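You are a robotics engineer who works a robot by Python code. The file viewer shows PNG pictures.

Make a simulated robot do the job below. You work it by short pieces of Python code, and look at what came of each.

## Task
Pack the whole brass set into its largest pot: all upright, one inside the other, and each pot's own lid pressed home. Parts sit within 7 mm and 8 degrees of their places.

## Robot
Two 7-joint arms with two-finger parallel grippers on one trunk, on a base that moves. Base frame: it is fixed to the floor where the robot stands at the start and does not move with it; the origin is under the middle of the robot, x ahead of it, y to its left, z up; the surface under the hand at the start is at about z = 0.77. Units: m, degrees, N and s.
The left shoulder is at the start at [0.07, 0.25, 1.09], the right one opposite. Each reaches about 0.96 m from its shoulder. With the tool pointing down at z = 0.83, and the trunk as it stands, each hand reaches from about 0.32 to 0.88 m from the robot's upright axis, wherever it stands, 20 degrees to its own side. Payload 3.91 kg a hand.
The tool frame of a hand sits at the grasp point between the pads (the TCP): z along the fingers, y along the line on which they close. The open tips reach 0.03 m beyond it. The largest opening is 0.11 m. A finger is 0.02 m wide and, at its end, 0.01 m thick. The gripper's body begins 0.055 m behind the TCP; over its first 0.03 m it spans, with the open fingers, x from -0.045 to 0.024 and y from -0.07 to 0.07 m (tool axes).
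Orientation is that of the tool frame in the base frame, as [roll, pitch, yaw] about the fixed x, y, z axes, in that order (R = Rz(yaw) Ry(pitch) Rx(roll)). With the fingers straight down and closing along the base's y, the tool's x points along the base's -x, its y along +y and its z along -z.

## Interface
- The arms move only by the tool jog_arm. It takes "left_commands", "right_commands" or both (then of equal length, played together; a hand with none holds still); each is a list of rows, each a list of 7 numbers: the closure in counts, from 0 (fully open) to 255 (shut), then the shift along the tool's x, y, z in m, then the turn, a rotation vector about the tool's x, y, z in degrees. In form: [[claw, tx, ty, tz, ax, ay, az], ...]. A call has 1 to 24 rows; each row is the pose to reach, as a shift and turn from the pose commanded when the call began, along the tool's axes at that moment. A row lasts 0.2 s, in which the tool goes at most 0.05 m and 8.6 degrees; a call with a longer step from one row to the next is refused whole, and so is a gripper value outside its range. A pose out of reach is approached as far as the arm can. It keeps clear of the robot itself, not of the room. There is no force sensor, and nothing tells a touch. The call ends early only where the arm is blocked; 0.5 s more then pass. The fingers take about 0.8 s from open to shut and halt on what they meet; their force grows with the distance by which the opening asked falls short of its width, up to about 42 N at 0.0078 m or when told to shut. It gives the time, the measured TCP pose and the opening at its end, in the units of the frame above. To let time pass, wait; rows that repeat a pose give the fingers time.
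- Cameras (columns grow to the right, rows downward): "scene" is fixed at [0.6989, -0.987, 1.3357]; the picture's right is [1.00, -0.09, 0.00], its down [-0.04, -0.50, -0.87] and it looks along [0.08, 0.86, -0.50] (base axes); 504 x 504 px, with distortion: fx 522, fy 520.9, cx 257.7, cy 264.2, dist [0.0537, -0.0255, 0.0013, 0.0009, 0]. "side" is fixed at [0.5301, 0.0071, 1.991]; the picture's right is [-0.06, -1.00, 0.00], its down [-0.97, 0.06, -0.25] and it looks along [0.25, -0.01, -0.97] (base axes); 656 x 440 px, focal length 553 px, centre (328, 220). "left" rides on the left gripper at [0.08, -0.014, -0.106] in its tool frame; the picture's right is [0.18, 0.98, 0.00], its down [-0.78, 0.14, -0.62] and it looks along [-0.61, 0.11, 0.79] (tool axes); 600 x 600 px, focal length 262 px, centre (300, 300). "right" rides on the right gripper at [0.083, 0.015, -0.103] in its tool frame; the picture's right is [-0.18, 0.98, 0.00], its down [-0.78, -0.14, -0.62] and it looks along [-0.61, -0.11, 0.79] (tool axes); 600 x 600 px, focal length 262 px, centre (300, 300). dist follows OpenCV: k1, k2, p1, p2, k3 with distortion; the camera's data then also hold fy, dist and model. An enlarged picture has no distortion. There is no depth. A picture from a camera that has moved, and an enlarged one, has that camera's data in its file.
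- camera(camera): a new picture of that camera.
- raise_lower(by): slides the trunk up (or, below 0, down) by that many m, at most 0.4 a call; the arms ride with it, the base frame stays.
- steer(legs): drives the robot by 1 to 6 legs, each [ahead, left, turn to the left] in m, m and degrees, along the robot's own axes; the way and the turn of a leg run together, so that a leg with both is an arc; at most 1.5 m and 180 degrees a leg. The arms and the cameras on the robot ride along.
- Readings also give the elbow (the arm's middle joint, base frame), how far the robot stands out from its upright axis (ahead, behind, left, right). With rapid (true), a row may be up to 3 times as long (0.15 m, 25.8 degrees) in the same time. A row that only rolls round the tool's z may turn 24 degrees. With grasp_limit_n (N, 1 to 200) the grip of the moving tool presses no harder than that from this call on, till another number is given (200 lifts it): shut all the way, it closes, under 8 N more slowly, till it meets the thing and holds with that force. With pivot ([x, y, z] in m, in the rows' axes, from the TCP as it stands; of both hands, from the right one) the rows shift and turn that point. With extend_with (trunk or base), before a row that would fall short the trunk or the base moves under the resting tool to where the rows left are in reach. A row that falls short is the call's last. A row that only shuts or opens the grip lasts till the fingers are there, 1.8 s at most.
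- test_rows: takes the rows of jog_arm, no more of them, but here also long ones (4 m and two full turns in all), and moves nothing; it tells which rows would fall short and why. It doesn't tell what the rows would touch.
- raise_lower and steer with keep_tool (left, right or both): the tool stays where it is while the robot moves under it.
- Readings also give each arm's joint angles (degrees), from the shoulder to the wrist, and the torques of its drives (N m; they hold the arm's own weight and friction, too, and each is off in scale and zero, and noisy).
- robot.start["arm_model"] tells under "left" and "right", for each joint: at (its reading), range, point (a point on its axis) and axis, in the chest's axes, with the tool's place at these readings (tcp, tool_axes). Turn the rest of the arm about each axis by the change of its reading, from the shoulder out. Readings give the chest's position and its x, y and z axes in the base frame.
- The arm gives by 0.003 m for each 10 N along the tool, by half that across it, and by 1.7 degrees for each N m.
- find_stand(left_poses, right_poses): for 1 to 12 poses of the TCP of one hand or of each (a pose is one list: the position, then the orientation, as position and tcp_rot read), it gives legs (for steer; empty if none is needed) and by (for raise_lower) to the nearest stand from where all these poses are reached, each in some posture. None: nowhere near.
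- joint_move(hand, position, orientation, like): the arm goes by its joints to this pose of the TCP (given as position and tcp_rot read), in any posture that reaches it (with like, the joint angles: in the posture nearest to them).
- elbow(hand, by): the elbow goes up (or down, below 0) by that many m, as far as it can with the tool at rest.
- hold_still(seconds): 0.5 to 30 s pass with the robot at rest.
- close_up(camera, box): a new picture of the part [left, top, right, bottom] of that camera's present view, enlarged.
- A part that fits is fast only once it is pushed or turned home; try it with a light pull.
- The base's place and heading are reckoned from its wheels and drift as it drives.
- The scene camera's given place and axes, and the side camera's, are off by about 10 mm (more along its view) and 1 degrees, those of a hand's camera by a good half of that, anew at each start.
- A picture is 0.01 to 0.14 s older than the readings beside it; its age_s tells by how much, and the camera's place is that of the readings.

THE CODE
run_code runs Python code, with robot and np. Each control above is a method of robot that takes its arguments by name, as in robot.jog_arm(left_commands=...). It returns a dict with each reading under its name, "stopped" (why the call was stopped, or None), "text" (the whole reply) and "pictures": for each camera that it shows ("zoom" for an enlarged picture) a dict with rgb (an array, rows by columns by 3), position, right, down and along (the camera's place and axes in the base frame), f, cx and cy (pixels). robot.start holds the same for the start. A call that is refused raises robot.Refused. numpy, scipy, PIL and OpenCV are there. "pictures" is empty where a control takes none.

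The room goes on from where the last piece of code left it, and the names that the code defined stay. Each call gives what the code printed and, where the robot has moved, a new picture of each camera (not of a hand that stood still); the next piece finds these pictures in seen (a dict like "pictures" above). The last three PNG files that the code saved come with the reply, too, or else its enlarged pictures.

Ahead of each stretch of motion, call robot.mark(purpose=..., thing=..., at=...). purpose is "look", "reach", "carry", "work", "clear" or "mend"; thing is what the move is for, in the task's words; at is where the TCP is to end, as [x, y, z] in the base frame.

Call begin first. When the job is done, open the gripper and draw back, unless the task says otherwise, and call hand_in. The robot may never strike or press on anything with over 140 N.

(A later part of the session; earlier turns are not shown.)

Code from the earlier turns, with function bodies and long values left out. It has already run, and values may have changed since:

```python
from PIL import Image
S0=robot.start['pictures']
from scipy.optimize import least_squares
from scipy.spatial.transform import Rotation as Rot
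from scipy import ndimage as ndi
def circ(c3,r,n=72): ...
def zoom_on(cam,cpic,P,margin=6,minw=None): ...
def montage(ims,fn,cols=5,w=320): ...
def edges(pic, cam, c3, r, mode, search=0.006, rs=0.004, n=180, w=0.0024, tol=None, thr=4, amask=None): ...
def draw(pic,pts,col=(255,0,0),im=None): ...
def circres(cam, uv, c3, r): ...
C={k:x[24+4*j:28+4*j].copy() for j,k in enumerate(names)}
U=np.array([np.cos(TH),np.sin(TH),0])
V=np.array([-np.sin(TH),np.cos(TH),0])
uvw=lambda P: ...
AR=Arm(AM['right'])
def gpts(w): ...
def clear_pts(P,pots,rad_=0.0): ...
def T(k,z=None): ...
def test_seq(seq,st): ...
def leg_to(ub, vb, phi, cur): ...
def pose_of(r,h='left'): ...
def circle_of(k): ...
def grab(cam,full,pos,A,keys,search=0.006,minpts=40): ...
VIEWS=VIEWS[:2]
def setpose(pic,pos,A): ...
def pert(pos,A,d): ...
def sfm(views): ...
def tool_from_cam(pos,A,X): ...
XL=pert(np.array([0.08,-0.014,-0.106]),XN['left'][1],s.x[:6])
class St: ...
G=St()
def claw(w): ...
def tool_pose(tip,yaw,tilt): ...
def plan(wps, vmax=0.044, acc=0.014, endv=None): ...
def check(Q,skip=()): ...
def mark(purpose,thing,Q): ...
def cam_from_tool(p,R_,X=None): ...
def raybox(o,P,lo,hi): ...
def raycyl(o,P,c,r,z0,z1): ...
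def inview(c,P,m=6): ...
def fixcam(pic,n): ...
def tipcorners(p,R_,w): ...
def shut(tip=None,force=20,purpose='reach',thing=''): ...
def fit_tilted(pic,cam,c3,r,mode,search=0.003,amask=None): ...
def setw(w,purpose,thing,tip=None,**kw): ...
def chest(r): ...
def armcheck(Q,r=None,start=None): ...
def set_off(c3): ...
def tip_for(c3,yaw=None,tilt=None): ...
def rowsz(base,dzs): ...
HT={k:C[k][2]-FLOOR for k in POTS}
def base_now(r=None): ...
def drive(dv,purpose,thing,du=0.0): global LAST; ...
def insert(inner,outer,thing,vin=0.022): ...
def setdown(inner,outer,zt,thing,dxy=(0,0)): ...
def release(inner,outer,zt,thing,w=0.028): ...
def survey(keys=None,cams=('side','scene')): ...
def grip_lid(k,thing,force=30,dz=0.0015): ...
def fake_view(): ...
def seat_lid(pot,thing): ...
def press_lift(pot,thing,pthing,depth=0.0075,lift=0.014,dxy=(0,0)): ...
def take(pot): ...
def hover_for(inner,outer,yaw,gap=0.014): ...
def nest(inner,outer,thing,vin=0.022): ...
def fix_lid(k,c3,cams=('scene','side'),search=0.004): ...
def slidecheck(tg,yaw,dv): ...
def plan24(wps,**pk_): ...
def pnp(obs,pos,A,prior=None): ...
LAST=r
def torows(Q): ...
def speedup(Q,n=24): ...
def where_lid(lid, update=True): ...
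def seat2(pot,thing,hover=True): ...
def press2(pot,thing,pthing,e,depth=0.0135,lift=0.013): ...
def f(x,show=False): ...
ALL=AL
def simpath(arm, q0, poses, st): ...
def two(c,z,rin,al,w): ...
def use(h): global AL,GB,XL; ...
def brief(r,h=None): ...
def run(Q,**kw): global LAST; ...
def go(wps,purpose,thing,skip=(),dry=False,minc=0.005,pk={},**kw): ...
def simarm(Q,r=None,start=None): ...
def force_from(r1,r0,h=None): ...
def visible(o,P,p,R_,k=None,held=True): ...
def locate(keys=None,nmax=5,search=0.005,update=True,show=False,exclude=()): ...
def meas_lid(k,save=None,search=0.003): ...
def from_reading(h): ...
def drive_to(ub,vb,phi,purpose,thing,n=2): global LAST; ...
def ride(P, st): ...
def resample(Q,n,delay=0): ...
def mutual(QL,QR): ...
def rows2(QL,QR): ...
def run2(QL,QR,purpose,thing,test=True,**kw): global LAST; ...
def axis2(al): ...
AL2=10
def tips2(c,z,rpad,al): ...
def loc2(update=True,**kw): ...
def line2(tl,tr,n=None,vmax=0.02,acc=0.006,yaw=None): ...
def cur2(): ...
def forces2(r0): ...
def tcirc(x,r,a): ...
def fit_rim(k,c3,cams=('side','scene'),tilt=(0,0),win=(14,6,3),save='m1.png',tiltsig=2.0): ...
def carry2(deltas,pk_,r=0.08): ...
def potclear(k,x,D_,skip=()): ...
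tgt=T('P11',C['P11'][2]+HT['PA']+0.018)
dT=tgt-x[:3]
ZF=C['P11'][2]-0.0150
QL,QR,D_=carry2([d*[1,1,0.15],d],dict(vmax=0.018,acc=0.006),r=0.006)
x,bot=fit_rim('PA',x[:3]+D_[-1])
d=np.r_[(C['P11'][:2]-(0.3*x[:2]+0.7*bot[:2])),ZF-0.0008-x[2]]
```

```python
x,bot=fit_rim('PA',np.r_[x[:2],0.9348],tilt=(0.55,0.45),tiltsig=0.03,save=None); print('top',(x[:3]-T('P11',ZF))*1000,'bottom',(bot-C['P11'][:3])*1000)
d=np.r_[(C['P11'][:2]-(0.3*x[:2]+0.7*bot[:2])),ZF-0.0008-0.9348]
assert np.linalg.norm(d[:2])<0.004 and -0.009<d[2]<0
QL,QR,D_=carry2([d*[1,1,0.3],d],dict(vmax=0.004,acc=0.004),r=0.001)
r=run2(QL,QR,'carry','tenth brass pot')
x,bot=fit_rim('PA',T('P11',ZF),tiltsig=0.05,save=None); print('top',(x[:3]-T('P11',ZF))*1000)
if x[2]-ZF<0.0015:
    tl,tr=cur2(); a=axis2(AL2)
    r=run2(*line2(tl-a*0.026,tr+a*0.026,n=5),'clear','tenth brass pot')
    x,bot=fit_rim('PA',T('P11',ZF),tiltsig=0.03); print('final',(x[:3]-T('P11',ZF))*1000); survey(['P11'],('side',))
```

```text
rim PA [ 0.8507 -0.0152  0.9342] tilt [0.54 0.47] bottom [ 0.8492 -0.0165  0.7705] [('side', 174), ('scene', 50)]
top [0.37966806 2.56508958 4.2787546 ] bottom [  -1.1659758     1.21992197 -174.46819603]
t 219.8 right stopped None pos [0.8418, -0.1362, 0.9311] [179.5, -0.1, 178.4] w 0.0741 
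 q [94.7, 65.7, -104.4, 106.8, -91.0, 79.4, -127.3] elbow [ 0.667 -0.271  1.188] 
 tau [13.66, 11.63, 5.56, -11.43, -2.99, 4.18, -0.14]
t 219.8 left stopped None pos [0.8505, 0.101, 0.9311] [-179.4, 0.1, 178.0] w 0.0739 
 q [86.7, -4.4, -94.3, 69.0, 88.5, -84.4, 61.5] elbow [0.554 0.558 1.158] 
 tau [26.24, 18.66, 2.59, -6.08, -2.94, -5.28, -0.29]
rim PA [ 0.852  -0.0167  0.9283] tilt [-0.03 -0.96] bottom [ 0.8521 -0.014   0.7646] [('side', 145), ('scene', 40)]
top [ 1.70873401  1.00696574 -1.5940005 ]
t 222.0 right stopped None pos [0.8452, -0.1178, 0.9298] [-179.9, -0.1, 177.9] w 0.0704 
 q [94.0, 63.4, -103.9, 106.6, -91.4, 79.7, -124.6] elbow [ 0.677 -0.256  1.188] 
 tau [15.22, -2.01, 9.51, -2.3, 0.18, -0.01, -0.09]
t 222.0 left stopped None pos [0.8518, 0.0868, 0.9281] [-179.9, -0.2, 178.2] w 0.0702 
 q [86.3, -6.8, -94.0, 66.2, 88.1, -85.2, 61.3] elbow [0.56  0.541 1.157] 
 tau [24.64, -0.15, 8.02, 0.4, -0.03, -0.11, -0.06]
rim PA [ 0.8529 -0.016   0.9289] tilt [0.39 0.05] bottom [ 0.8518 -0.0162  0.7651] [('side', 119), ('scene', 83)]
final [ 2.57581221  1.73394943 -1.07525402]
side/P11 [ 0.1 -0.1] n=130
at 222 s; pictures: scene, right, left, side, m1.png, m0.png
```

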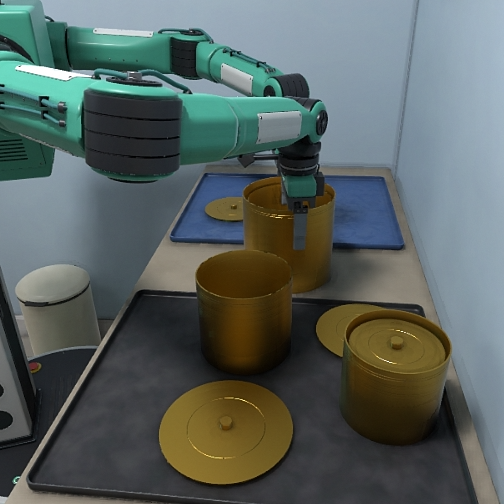

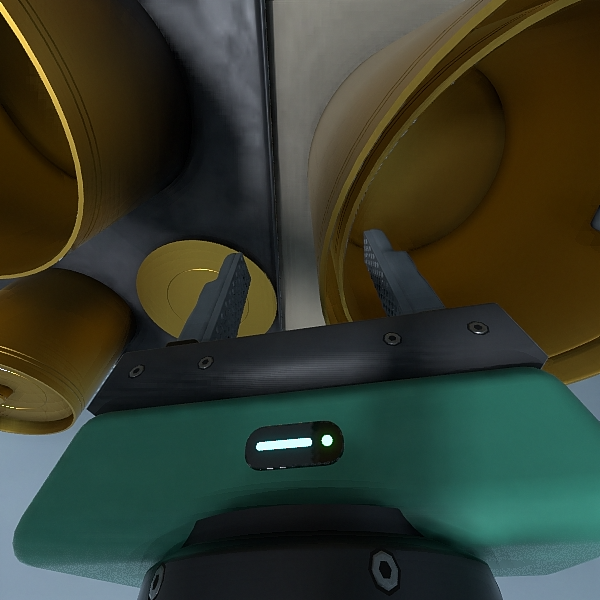

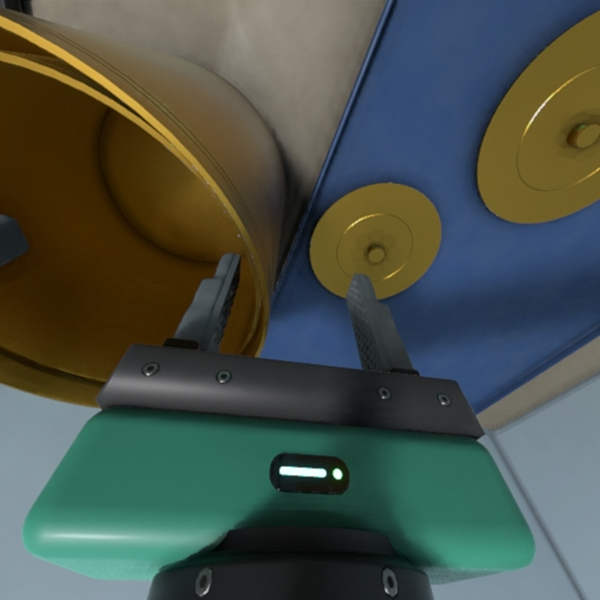

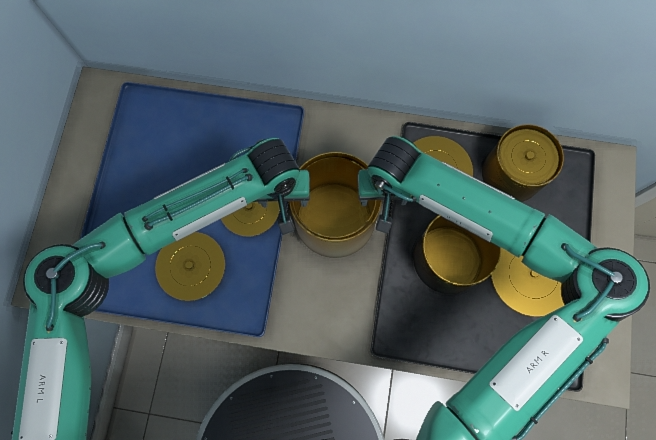

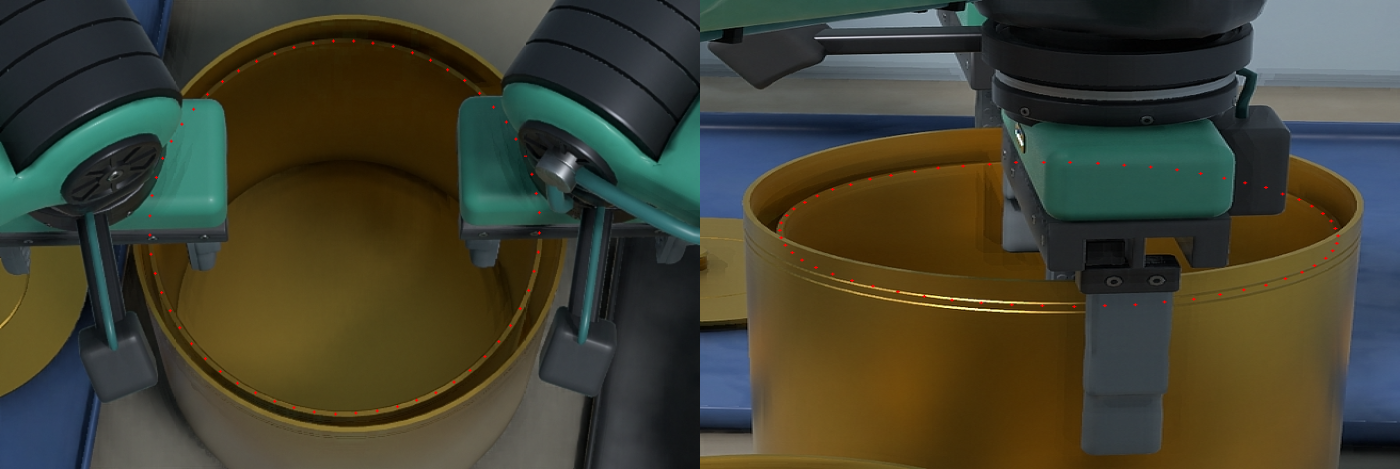

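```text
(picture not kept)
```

```python
import inspect
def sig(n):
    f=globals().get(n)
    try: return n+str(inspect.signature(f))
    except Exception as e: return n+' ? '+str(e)
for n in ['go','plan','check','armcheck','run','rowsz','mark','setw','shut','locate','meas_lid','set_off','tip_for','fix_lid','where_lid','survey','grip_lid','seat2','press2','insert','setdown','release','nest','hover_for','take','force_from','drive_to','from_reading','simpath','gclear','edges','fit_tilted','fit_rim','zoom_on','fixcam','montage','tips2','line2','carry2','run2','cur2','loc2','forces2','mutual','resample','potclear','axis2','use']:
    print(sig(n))
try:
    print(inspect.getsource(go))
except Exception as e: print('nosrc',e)
print({k:v for k,v in vars(G).items() if not hasattr(v,'shape') or np.size(v)<10}.keys())
print({k:np.round(v,4).tolist() for k,v in C.items()})
```

```text
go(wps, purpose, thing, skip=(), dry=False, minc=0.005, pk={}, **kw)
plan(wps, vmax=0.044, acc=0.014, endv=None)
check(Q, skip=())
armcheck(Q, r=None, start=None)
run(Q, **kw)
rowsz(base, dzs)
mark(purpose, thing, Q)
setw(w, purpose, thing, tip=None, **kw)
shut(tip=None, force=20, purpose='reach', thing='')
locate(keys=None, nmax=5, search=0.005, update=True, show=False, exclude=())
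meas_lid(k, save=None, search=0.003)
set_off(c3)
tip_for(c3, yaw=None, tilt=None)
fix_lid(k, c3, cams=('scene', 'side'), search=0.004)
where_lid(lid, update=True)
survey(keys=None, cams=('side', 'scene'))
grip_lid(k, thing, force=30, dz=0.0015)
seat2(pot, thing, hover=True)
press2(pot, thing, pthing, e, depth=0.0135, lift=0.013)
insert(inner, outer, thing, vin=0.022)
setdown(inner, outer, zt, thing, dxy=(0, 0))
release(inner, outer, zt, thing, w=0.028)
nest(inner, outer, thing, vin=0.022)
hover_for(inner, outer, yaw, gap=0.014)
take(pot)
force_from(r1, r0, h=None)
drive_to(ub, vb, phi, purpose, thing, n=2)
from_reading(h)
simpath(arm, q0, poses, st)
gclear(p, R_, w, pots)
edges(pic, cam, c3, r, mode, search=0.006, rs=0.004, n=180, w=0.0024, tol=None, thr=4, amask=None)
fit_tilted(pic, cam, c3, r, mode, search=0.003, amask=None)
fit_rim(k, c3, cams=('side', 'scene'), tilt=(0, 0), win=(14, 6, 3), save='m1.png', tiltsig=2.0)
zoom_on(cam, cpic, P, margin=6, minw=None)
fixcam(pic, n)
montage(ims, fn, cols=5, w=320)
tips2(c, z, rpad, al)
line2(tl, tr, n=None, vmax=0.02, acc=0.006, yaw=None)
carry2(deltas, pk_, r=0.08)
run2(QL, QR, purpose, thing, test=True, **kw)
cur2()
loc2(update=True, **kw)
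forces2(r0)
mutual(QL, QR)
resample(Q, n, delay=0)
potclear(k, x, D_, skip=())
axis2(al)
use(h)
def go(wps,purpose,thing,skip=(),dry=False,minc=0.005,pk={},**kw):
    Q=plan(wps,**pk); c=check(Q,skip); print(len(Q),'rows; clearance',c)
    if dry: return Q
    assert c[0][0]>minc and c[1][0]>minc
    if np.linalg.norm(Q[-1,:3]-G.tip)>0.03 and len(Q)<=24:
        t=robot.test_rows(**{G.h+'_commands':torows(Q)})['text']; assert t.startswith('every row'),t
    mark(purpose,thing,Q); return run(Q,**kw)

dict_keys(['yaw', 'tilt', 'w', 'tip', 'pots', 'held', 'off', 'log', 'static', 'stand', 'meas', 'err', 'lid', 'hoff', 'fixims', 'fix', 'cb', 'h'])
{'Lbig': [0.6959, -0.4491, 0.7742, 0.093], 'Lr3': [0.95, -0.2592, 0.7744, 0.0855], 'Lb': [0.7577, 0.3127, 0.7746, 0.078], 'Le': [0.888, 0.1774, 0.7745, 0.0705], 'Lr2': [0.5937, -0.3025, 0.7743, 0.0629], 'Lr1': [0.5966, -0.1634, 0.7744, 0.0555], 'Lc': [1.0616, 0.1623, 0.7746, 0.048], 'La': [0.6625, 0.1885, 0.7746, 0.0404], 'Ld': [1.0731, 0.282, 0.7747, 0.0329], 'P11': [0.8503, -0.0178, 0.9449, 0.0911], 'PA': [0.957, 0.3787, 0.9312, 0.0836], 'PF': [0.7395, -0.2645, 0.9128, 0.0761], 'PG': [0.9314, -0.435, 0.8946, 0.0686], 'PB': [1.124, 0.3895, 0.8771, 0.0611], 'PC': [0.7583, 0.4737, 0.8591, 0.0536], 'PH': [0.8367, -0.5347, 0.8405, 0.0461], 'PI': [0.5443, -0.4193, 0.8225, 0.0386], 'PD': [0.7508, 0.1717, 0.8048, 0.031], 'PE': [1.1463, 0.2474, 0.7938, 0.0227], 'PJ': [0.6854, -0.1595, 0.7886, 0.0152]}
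at 222 s; pictures: none, as the robot has not moved
```

```python
a=robot.camera(camera='scene')['pictures']['scene']['rgb']; b=robot.camera(camera='side')['pictures']['side']['rgb']
l=robot.camera(camera='left')['pictures']['left']['rgb']; r_=robot.camera(camera='right')['pictures']['right']['rgb']
montage([a,b],'m0.png',cols=2,w=750); montage([l,r_],'m1.png',cols=2,w=700)
print(LAST['text'])
print(cur2(), base_now())
```

```text
t: 222.0
left_position: [0.8518, 0.0868, 0.9281]
left_tcp_rot: [-179.9, -0.2, 178.2]
left_width: 0.0702
left_joint angles: [86.3, -6.8, -94.0, 66.2, 88.1, -85.2, 61.3]
left_joint torques: [24.64, -0.15, 8.02, 0.4, -0.03, -0.11, -0.06]
left_elbow: [0.662, 0.4101, 1.157]
right_position: [0.8452, -0.1178, 0.9298]
right_tcp_rot: [-179.9, -0.1, 177.9]
right_width: 0.0704
right_joint angles: [94.0, 63.4, -103.9, 106.6, -91.4, 79.7, -124.6]
right_joint torques: [15.22, -2.01, 9.51, -2.3, 0.18, -0.01, -0.09]
right_elbow: [0.607, -0.3943, 1.1883]
left joints allow a turn about the tool's z of: [230.0, -110.0]
right joints allow a turn about the tool's z of: [290.0, -40.0]
trunk travel left (down, up): [-0.615, 0.325]
robot x, y, heading: [0.241, 0.146, 10.1]
stands out: [0.642, 0.29, 0.314, 0.679]
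chest position: [0.2436, 0.1456, 1.1799]
chest axes: [[0.9844, 0.1759, -0.0041], [-0.1759, 0.9844, 0.002], [0.0044, -0.0012, 1.0]]
(array([0.85733941, 0.08854531, 0.89384479]), array([ 0.84917525, -0.11869394,  0.89264479])) [0.2464 0.1463 9.82  ]
at 222 s; pictures: m0.png, m1.png
```

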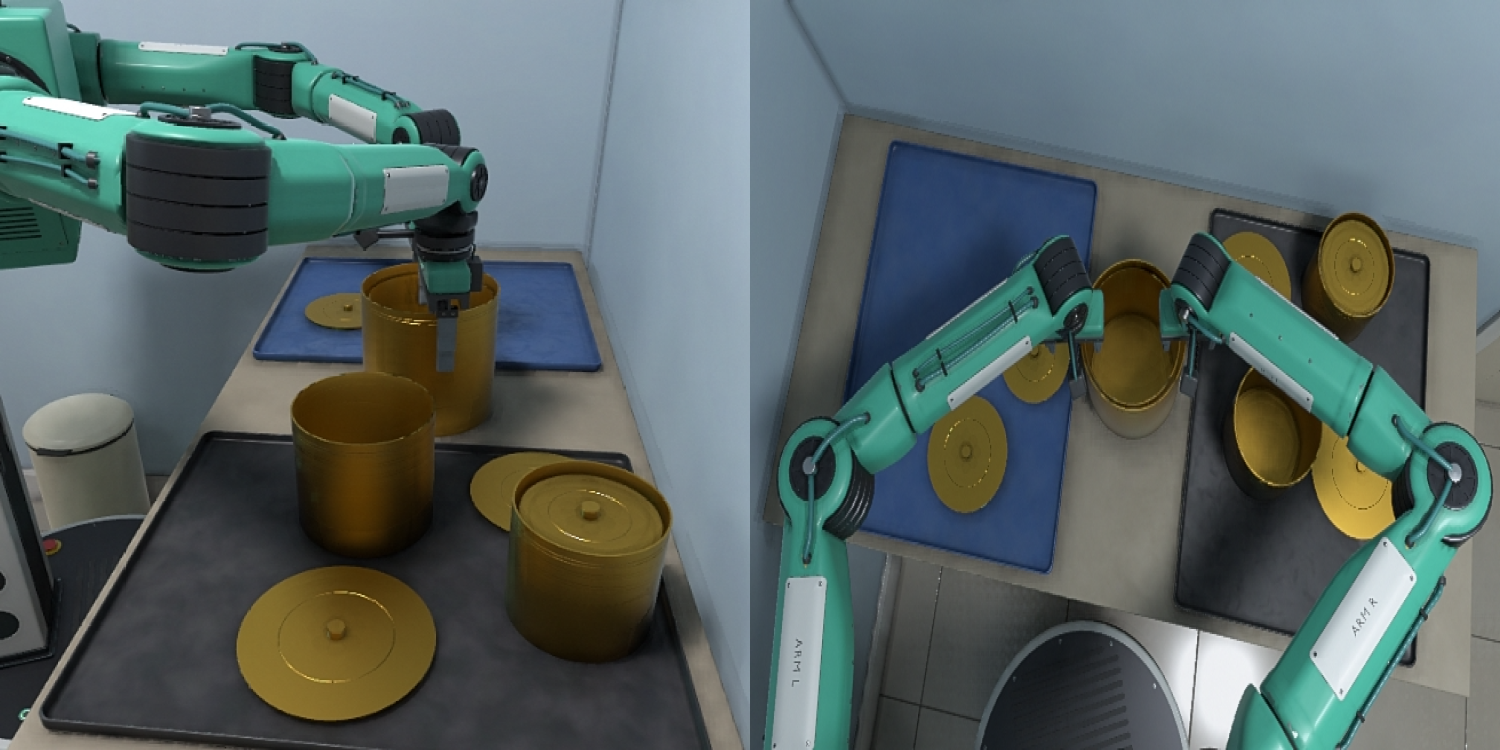

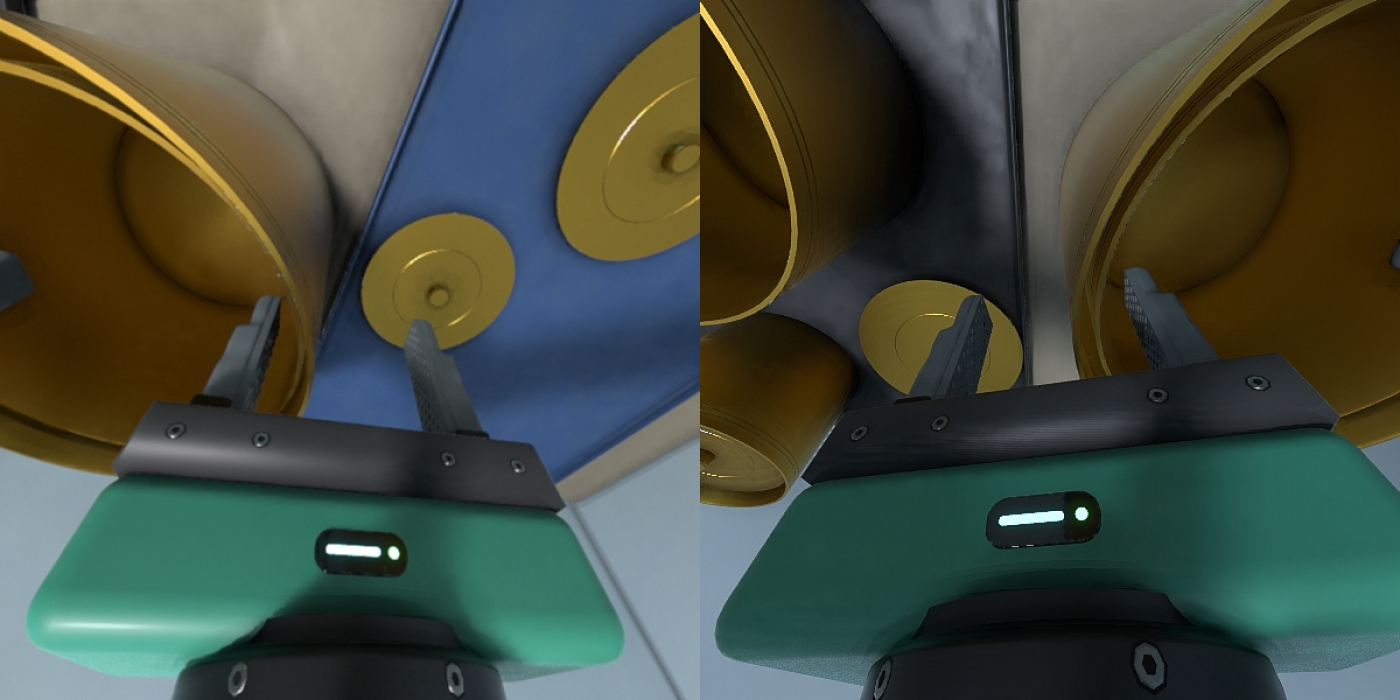

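```python
loc2(update=False,search=0.004)
```

```text
locate right {'PF': (47, 0.15), 'Lr3': (97, 0.15)} 
 tip [ 0.8492 -0.1169  0.892 ] err mm [ 0.1  1.7 -0.7] rot vs reading [0.03 0.1  0.28] sig [0.12 0.39 0.19] world-read [ 4.1  0.9 -7.8]
locate left {'Le': (152, 0.16), 'Lb': (93, 0.17)} 
 tip [0.8575 0.0877 0.8928] err mm [ 0.2 -0.8 -1.1] rot vs reading [ 0.    0.18 -0.08] sig [0.28 0.32 0.17] world-read [ 5.9  1.  -5.3]
at 222 s; pictures: 730_zoom.png, 731_zoom.png, 732_zoom.png
```

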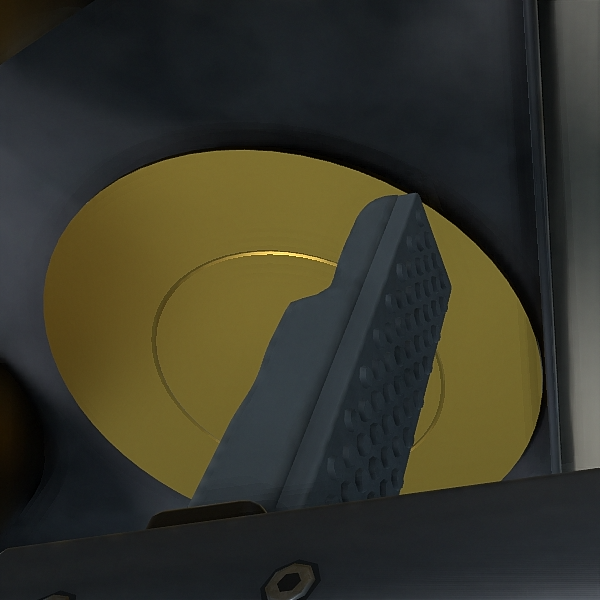

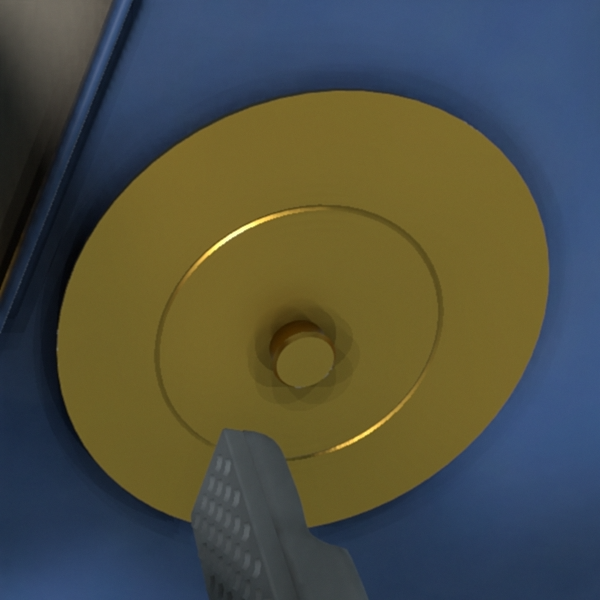

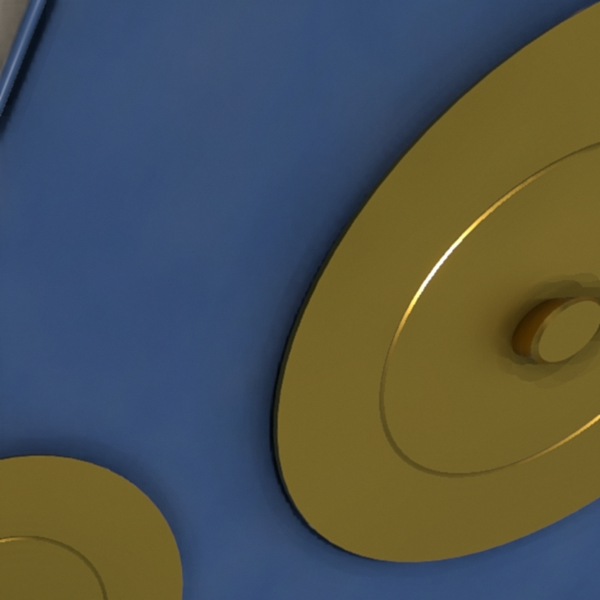

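```python
def rim_hand(k,c3,view,h,search=0.004,occl=(),Zc=None):
    pos,A=view['pos'],view['A']; cp=setpose(S0[h],pos,A); h0=G.h; use(h); p,R_=tool_from_cam(pos,A,XL)
    P=circ(c3,C[k][3],180); pots=G.pots; G.pots=[q for q in pots if q!=k and q!='P11']; ok=inview(cp,P)&visible(pos,P,p,R_,held=False); G.pots=pots; use(h0)
    for q in occl:   # seen only through the mouth of the enclosing pot
        t=(C[q][2]-pos[2])/(P[:,2]-pos[2]); X=pos+(P-pos)*t[:,None]; ok&=np.linalg.norm(X[:,:2]-C[q][:2],axis=1)<C[q][3]-0.003
    ok=ndi.binary_erosion(np.tile(ok,3),iterations=2)[180:360]
    if ok.sum()<12: return None
    z=zoom_on(h,cp,P[ok],margin=20); cz=setpose(z,pos,A)
    o=edges(z,cz,c3,C[k][3],'ridge',search=search,rs=0.0002,amask=lambda a:ok*1.0)
    if o is None: return None
    return z,cz,o[1],int(ok.sum())
def fit_obs(k,c3,obs,zs=0.0004):
    f=lambda x: np.r_[np.concatenate([circres(cz,uv,x,C[k][3])/0.4 for z,cz,uv,n in obs]),(x[2]-c3[2])/zs]
    s=least_squares(f,np.array(c3,float),x_scale=0.001,loss='cauchy'); sg=np.sqrt(np.diag(np.linalg.inv(s.jac.T@s.jac)))
    print(k,np.round(s.x,4),'sig mm',np.round(sg*1000,2),[(len(uv),n,round(float(np.sqrt(np.mean(circres(cz,uv,s.x,C[k][3])**2))),2)) for z,cz,uv,n in obs]); return s.x
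vr,vl=VIEWS[-2],VIEWS[-1]
zA=C['P11'][2]-HT['P11']+0.0031+HT['PA']; print(zA)
o1=[rim_hand('P11',C['P11'][:3],v,h,0.002) for v,h in ((vl,'left'),(vr,'right'))]
x11=fit_obs('P11',C['P11'][:3],[o for o in o1 if o])
o2=[rim_hand('PA',np.r_[.852,-.016,zA],v,h,0.004,occl=('P11',)) for v,h in ((vl,'left'),(vr,'right'))]
xA=fit_obs('PA',np.r_[.852,-.016,zA],[o for o in o2 if o])
montage([draw(o[0],o[2]) for o in o1+o2 if o],'m1.png',cols=2,w=600)
print((xA-x11)*1000)
```

```text
0.9301469506343932
P11 [ 0.8506 -0.0179  0.9452] sig mm [0.08 0.02 0.19] [(38, 38, 1.06), (25, 28, 1.15)]
PA [ 0.8526 -0.0164  0.9312] sig mm [0.08 0.04 0.26] [(16, 19, 0.56), (27, 39, 0.75)]
[  2.02329991   1.5467053  -13.92262499]
at 222 s; pictures: m1.png
```

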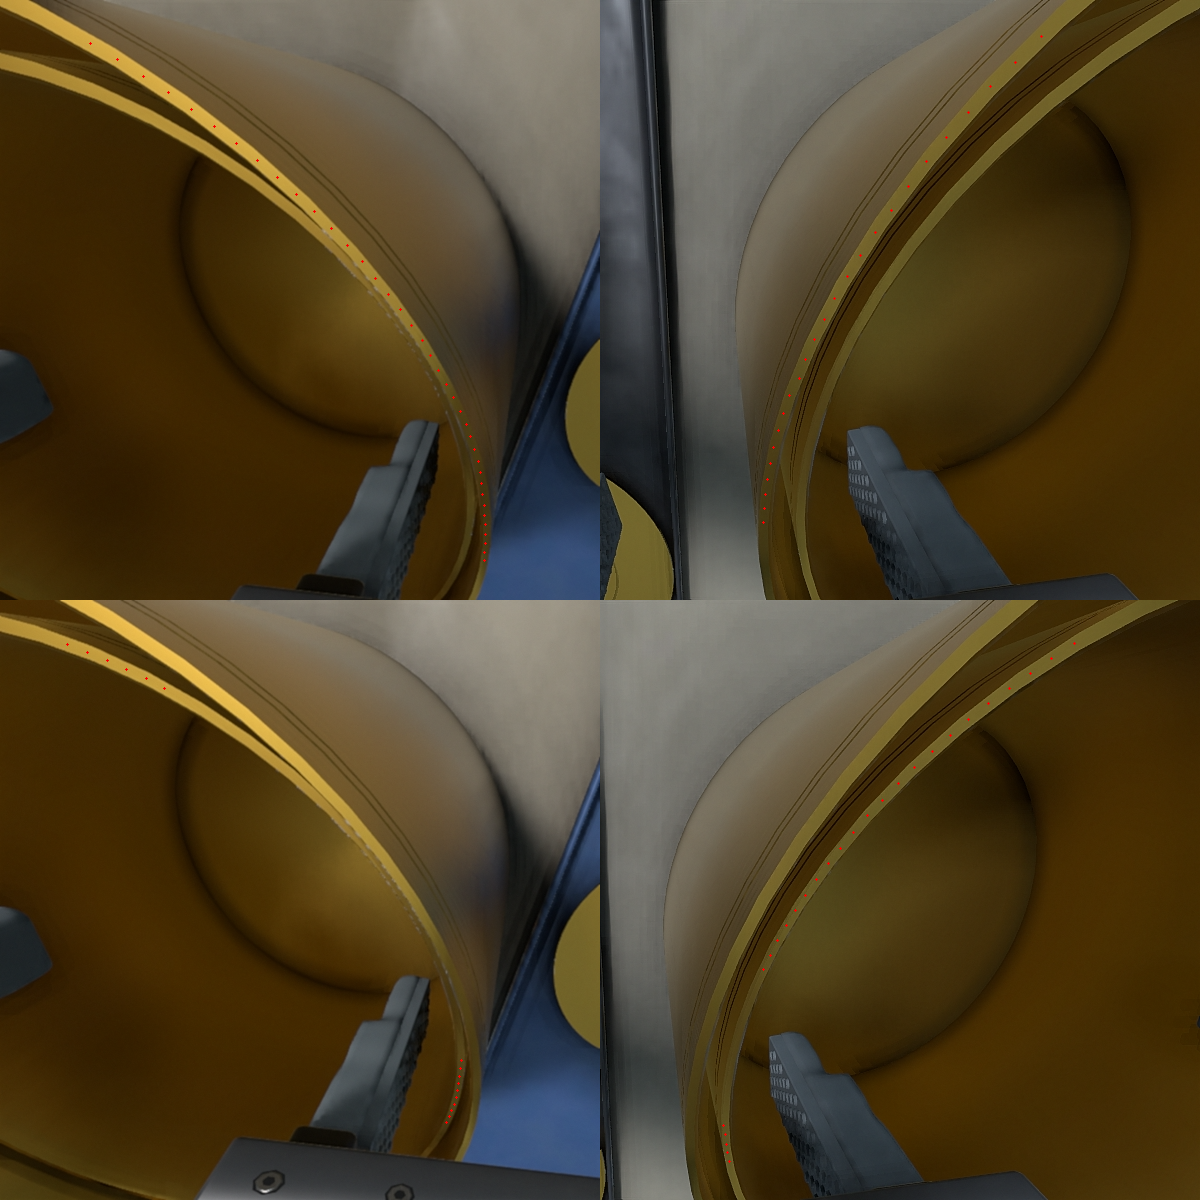

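```python
C['PA']=np.r_[0.8525,-0.0165,0.9305,C['PA'][3]]
use('right'); G.tip=np.array([0.8492,-0.1169,0.892]); use('left'); G.tip=np.array([0.8575,0.0877,0.8928])
st=(0.205,0.08,6,1.18); st0=(0.209,0.194,22,1.18)
def carryframe(p,R_,s0,s1):
    B0=s0[0]*U+s0[1]*V; B1=s1[0]*U+s1[1]*V; Rz=Rot.from_euler('z',s1[2]-s0[2],degrees=True).as_matrix(); return B1+Rz@(p-B0),Rz@R_
for al in (5,):
  for h,i in (('left',0),('right',1)):
    use(h); arm=ALL if h=='left' else AR; print(h,al,np.round(np.degrees(arm.rng)).tolist())
    t=tips2(C['P11'],0.97,0.062,10)[i]; p,R_=tool_pose(t,190,0)
    q=simpath(arm,LAST[h+'_joint angles'],[(p,R_)],st0)
    p,R_=carryframe(p,R_,st0,st); print('after drive',uvw(p))
    ps=[tool_pose(tips2(C[k],z,rp,al)[i],180+al,0) for k,z,rp in (('PF',.94,.062),('PF',.882,.074),('PF',1.078,.074),('P11',1.078,.074),('P11',.885,.074))]
    simpath(arm,q,ps,st)
use('left')
```

```text
left 5 [[-66.0, 170.0], [-23.0, 147.0], [-147.0, 147.0], [2.0, 144.0], [-164.0, 164.0], [-115.0, 115.0], [-172.0, 172.0]]
  [0.818 0.259 1.   ] [ 92.  -7. -90.  67.  92. -91.  62.] elbow [0.575 0.538 1.184] clr 0.195 P11
after drive [[ 0.808 -0.026  1.   ]]
  [ 0.77  -0.005  0.97 ] [ 90.  -2. -92.  79.  91. -88.  80.] elbow [0.653 0.346 1.17 ] clr 0.169 P11
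  [0.769 0.007 0.912] [ 86.  -0. -95.  80.  87. -84.  79.] elbow [0.651 0.356 1.139] clr 0.118 P11
  [0.769 0.007 1.108] [100.  -1. -84.  77.  99. -98.  78.] elbow [0.646 0.352 1.243] clr 0.275 P11
  [0.825 0.272 1.108] [  99.   29.  -84.   86.   97. -101.   57.] elbow [0.588 0.547 1.226] clr 0.226 leftwall
  [0.825 0.272 0.915] [ 84.  30. -91.  88.  85. -86.  58.] elbow [0.587 0.554 1.134] clr 0.111 P11
right 5 [[-66.0, 170.0], [-23.0, 147.0], [-147.0, 147.0], [2.0, 144.0], [-164.0, 164.0], [-115.0, 115.0], [-172.0, 172.0]]
  [0.852 0.068 1.   ] [ 101.   63. -100.  108.  -86.   88. -124.] elbow [ 0.681 -0.261  1.202] clr 0.195 P11
after drive [[ 0.788 -0.219  1.   ]]
  [ 0.787 -0.198  0.97 ] [  98.   61. -101.  108.  -88.   85. -132.] elbow [ 0.547 -0.479  1.194] clr 0.198 PF
  [ 0.788 -0.21   0.912] [  93.   62. -104.  107.  -92.   79. -134.] elbow [ 0.546 -0.481  1.175] clr 0.142 PF
  [ 0.788 -0.21   1.108] [ 109.   61.  -95.  105.  -78.   99. -135.] elbow [ 0.54  -0.478  1.237] clr 0.285 back
  [0.844 0.055 1.108] [ 106.   25.  -95.   85.  -76.   94. -119.] elbow [ 0.675 -0.274  1.27 ] clr 0.229 back
  [0.844 0.055 0.915] [  92.   25. -102.   87.  -88.   79. -117.] elbow [ 0.689 -0.274  1.178] clr 0.111 P11
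at 222 s; pictures: none, as the robot has not moved
```

```python
cA=0.5*(cur2()[0]+cur2()[1])
tl,tr=tips2(cA,0.975,0.063,10)
QL,QR=line2(tl,tr,vmax=0.03,acc=0.012)
print(len(QL),mutual(QL,QR)); use('left')
r=run2(QL,QR,'clear','tenth pot')
assert not r['stopped'] and r['left_position'][2]>1.002 and r['right_position'][2]>1.002
r=drive_to(0.205,0.08,6,'reach','ninth pot',n=1)
loc2()
Image.fromarray(np.zeros((8,8,3),np.uint8)).save('m0.png')
```

```text
6 0.060000000000000005
t 223.6 right stopped None pos [0.844, -0.1119, 1.0108] [-179.9, 0.0, 177.9] w 0.0704 
 q [100.0, 63.5, -99.1, 107.4, -86.0, 88.6, -124.3] elbow [ 0.672 -0.261  1.211] 
 tau [15.01, -3.81, 9.63, -2.13, 0.32, 0.01, -0.07]
t 223.6 left stopped None pos [0.8518, 0.0834, 1.0101] [180.0, -0.2, 178.2] w 0.0702 
 q [92.2, -7.2, -89.6, 66.3, 92.0, -90.9, 61.6] elbow [0.563 0.538 1.197] 
 tau [24.82, 0.6, 8.37, -0.61, 0.03, -0.3, -0.15]
[ 0.21       0.195     22.0759914] [[-0.0326512731385545, -0.1109456794300749, -16.07599139821209]]
base uv [0.201 0.083] phi 6.575991398212088 [0.641, 0.29, 0.313, 0.68]
t 225.3 left stopped None pos [0.7825, -0.1928, 1.0108] [180.0, -0.1, 162.4] w 0.0702 
 q [92.2, -7.3, -89.6, 66.2, 92.0, -91.0, 61.5] elbow [0.638 0.316 1.195] 
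 tau [25.15, 2.17, 7.99, -0.53, -0.07, -0.07, -0.1]
t 225.3 right stopped None pos [0.7209, -0.3785, 1.0116] [180.0, -0.2, 162.2] w 0.0704 
 q [100.0, 63.6, -99.1, 107.4, -86.0, 88.6, -124.4] elbow [ 0.528 -0.486  1.21 ] 
 tau [15.72, -3.97, 9.7, -2.45, 0.25, 0.09, -0.14]
locate right {'PF': (122, 0.18), 'Lbig': (167, 0.25)} 
 tip [ 0.7252 -0.3787  0.9741] err mm [-1.  -0.5 -1.2] rot vs reading [ 0.05 -0.03  0.26] sig [0.11 0.31 0.15] world-read [ 4.4 -0.2 -7.5]
locate left {'PF': (146, 0.37), 'P11': (91, 0.39), 'Lr3': (107, 0.16), 'PG': (52, 0.55), 'Lbig': (43, 0.41)} 
 tip [ 0.7865 -0.1932  0.9746] err mm [-1.3 -0.8  0.1] rot vs reading [0.16 0.1  0.  ] sig [0.07 0.05 0.04] world-read [ 4.1 -0.5 -6.2]
at 225 s; pictures: scene, right, left, side, m0.png
```

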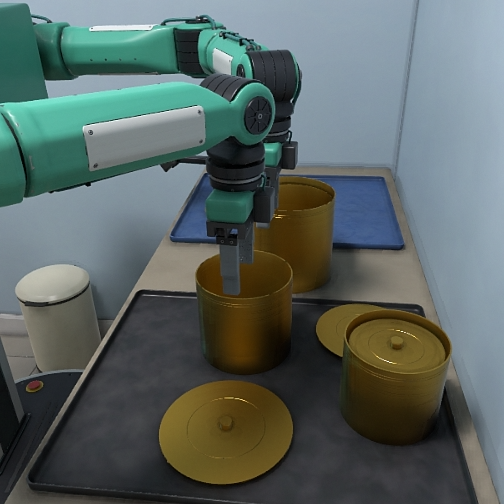

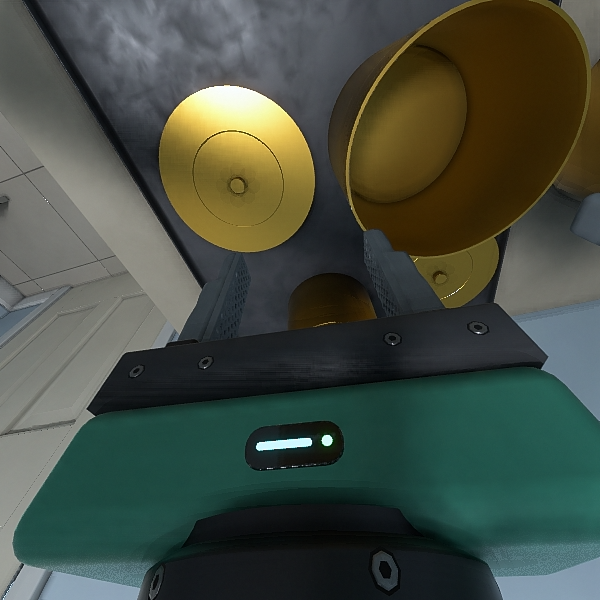

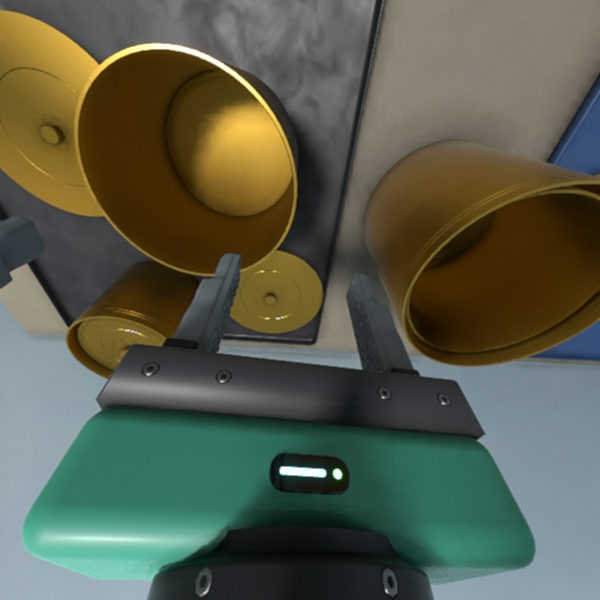

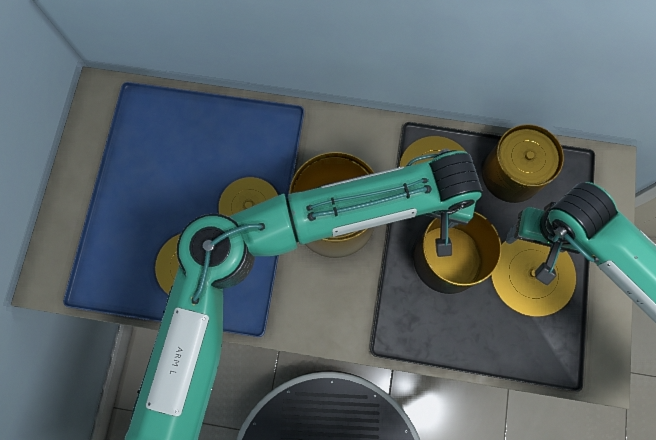

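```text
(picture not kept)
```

```python
AL2=10; c=C['PF'][:3].copy(); zt=c[2]-0.035
hv=tips2(c,c[2]+0.014,0.062,AL2); dn=tips2(c,zt,0.064,AL2)
Qs=[]
for i,h in enumerate(('left','right')):
    use(h); Qs.append(plan([dict(tip=hv[i],yaw=180+AL2,r=0.012),dict(tip=dn[i],v=0.02)],vmax=0.035,acc=0.012))
n=max(map(len,Qs))
for i,h in enumerate(('left','right')):
    use(h); Qs[i]=resample(Qs[i],n); print(h,check(Qs[i],skip=('PF',))); armcheck(Qs[i])
    # finger distance from PF wall when below rim+6mm
    m=9
    for q in Qs[i]:
        p,R_=tool_pose(q[:3],q[3],q[4]); P=gpts(q[5])@R_.T+p; P=P[P[:,2]<c[2]+0.006]
        if len(P): m=min(m,np.abs(np.linalg.norm(P[:,:2]-c[:2],axis=1)-C['PF'][3]).min())
    print('wall clearance',m)
print(n,mutual(*Qs)); use('left')
```

```text
left ((np.float64(0.0268), 'P11', 9), (9,))
arm clearance (0.117, 'P11', 8, 3) end q [ 85.  -2. -95.  79.  86. -84.  85.] elbow [0.647 0.346 1.137] limit margins [78. 16. 52. 65. 72. 24. 87.]
wall clearance 0.010985698686863138
right ((np.float64(0.1121), 'PG', 9), (9,))
arm clearance (0.136, 'PF', 8, 3) end q [  92.   60. -103.  105.  -93.   79. -138.] elbow [ 0.556 -0.471  1.172] limit margins [70. 83. 44. 37. 71. 27. 34.]
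wall clearance 0.010985698686863138
9 0.05633601287350145
at 225 s; pictures: none, as the robot has not moved
```

```python
r=run2(Qs[0],Qs[1],'reach','ninth pot')
loc2(search=0.006)
tl,tr=cur2(); a2=axis2(AL2)
print('left-target',(tl-dn[0])*1000,'right-target',(tr-dn[1])*1000)
R0=LAST
Image.fromarray(np.zeros((8,8,3),np.uint8)).save('m0.png')
```

```text
t 228.1 right stopped None pos [0.7319, -0.3617, 0.9151] [179.8, 0.0, 178.0] w 0.0704 
 q [91.3, 60.6, -102.7, 105.6, -92.5, 78.5, -138.4] elbow [ 0.55  -0.474  1.181] 
 tau [16.56, -1.69, 9.37, -0.89, 0.19, 0.12, -0.08]
t 228.1 left stopped None pos [0.7397, -0.1647, 0.915] [179.6, -0.3, 178.0] w 0.0702 
 q [85.8, -2.6, -95.9, 78.4, 87.0, -83.7, 84.9] elbow [0.638 0.344 1.15 ] 
 tau [23.38, -0.98, 8.49, 0.32, -0.03, -0.14, -0.11]
locate right {'Lbig': (161, 0.22)} 
 tip [ 0.736  -0.3624  0.878 ] err mm [0.4 1.  0.2] rot vs reading [0.11 0.29 0.01] sig [0.44 0.67 0.36] world-read [ 4.2 -0.9 -7.1]
locate left {'PF': (54, 0.45), 'Le': (59, 0.2)} 
 tip [ 0.7433 -0.1644  0.878 ] err mm [-0.1  1.2  0.2] rot vs reading [-0.16  0.08 -0.11] sig [0.06 0.19 0.09] world-read [ 3.8  0.2 -7. ]
left-target [-0.11013723  1.18504563  0.17040158] right-target [0.36020663 1.00918612 0.19663958]
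at 228 s; pictures: scene, right, left, side, m0.png
```

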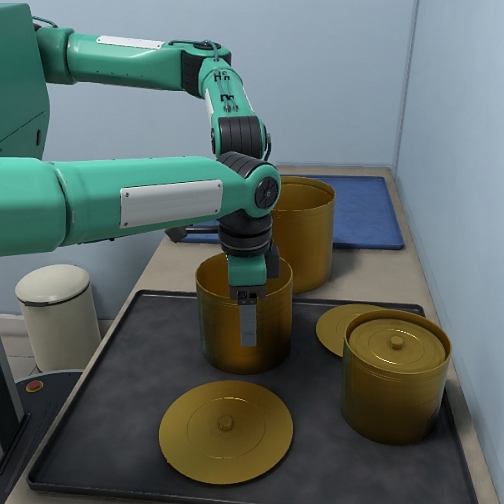

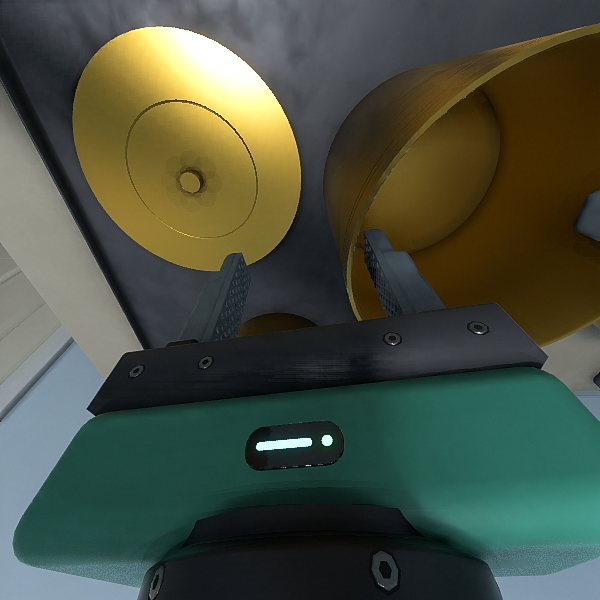

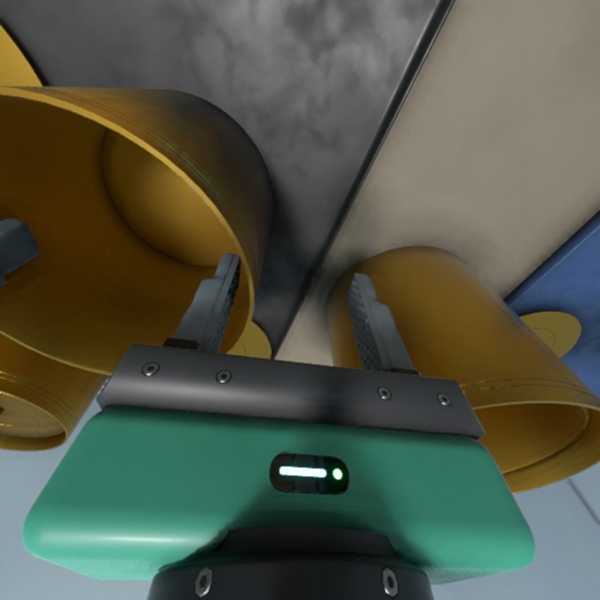

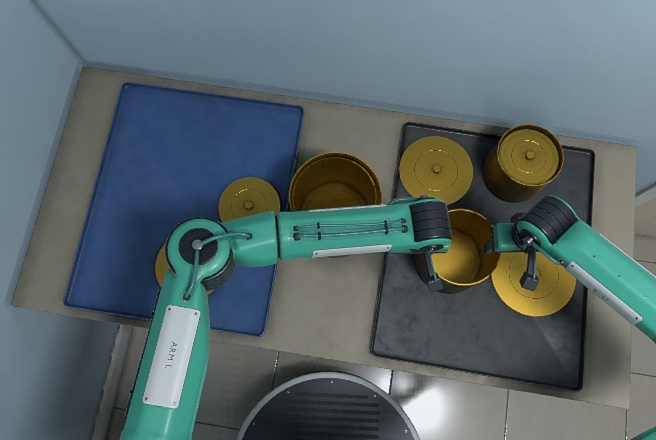

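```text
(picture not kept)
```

```python
tl,tr=tips2(c,zt,0.0742+0.013,AL2)
QL,QR=line2(tl,tr,n=6)
r=run2(QL,QR,'reach','ninth pot')
forces2(R0); R1=LAST
x,b=fit_rim('PF',C['PF'][:3],win=(8,4,3),tiltsig=0.5)
print((x[:3]-C['PF'][:3])*1000)
```

```text
t 229.7 right stopped None pos [0.7313, -0.374, 0.9161] [179.4, -0.1, 178.5] w 0.0744 
 q [91.1, 61.8, -102.4, 105.0, -92.2, 78.5, -140.8] elbow [ 0.541 -0.474  1.179] 
 tau [17.47, 15.85, 5.67, -16.58, -5.04, 4.35, -0.2]
t 229.7 left stopped None pos [0.7373, -0.1524, 0.9146] [-179.2, -0.2, 178.0] w 0.0741 
 q [85.6, -0.3, -95.5, 81.4, 86.5, -83.1, 85.6] elbow [0.636 0.362 1.148] 
 tau [24.73, 17.11, 1.61, -2.0, -0.48, -7.26, -0.14]
forces uvz left [-5.3 33.3  4.4] right [  9.1 -33.9  -0.6] outward 33.7 35.0 lift 3.8
rim PF [ 0.7378 -0.2636  0.9132] tilt [ 0.03 -0.32] bottom [ 0.7377 -0.2628  0.7679] [('side', 158), ('scene', 141)]
[-1.68417363  0.90679214  0.40748376]
at 230 s; pictures: scene, right, left, side, m1.png
```

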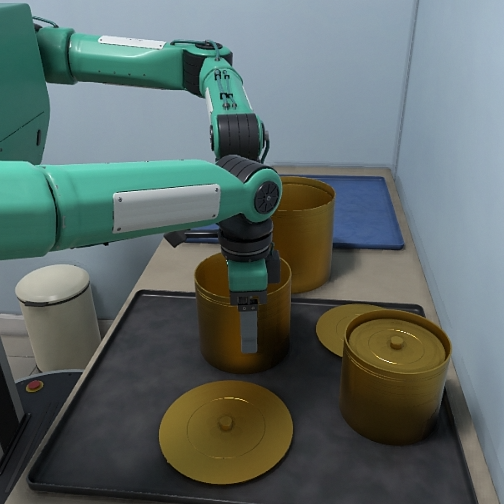

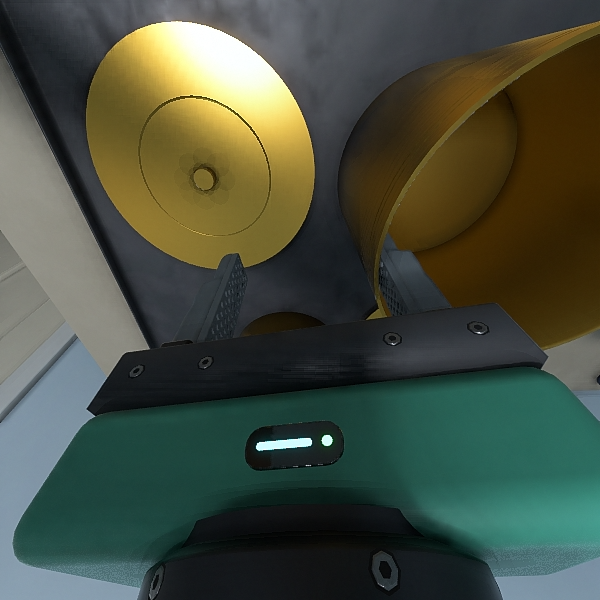

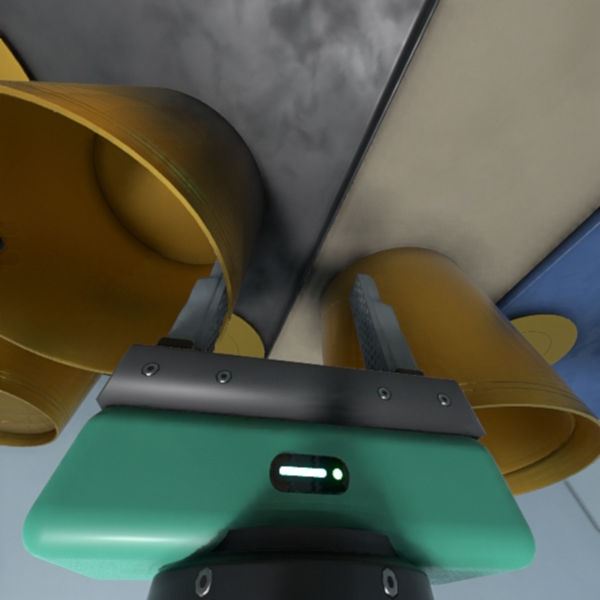

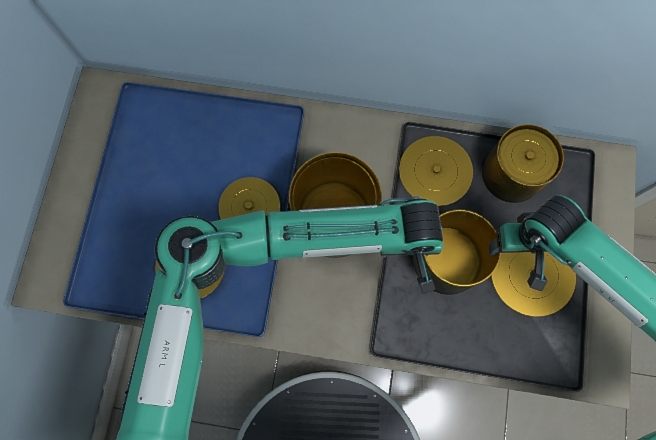

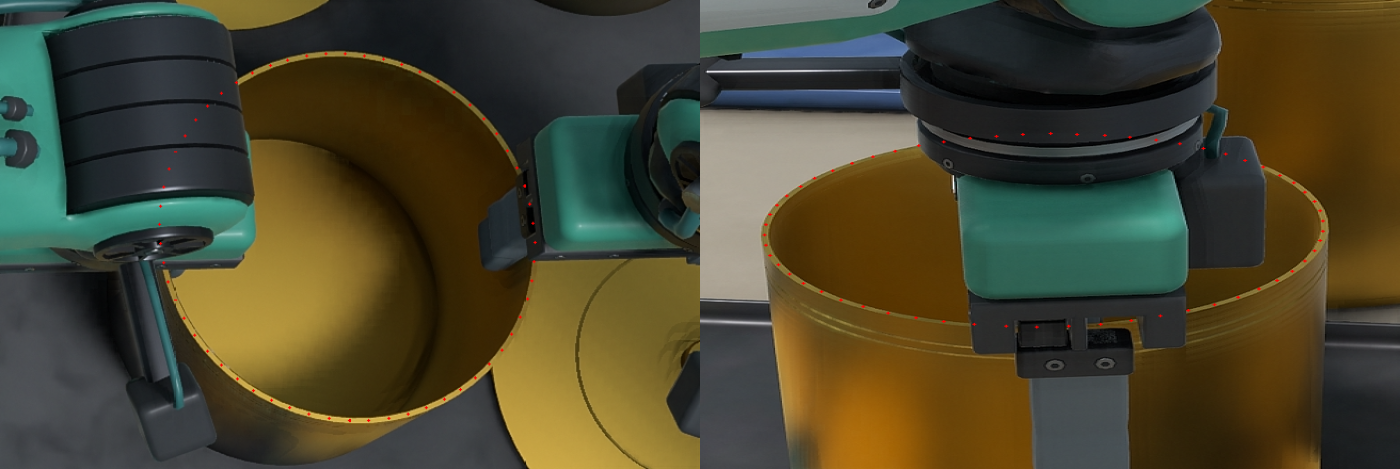

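```python
xF=np.r_[0.738,-0.2637,C['PF'][2]]; TG=np.array([0.8516,-0.0171])
dz=C['P11'][2]+0.018+HT['PF']-xF[2]; d=np.r_[TG-xF[:2],dz]
QL,QR,D_=carry2([[0,0,dz],d],dict(vmax=0.029,acc=0.008),r=0.09)
print(len(QL),potclear('PF',xF,D_))
for h,Q in (('left',QL),('right',QR)):
    use(h); print(check(Q,skip=('PF',))); armcheck(Q)
use('left'); print(robot.test_rows(**rows2(QL,QR))['text'])
```

```text
18 (0.018, 'P11', 10)
((np.float64(0.0183), 'P11', 0), (9,))
arm clearance (0.12, 'P11', 0, 3) end q [ 98.  29. -84.  88.  97. -99.  63.] elbow [0.58  0.563 1.232] limit margins [71. 23. 52. 55. 65. 16. 86.]
((np.float64(0.1088), 'PG', 0), (9,))
arm clearance (0.146, 'PF', 0, 3) end q [ 105.   26.  -93.   84.  -77.   94. -126.] elbow [ 0.679 -0.28   1.263] limit margins [64. 49. 45. 38. 72. 18. 31.]
every row is in reach
at 230 s; pictures: scene, side
```

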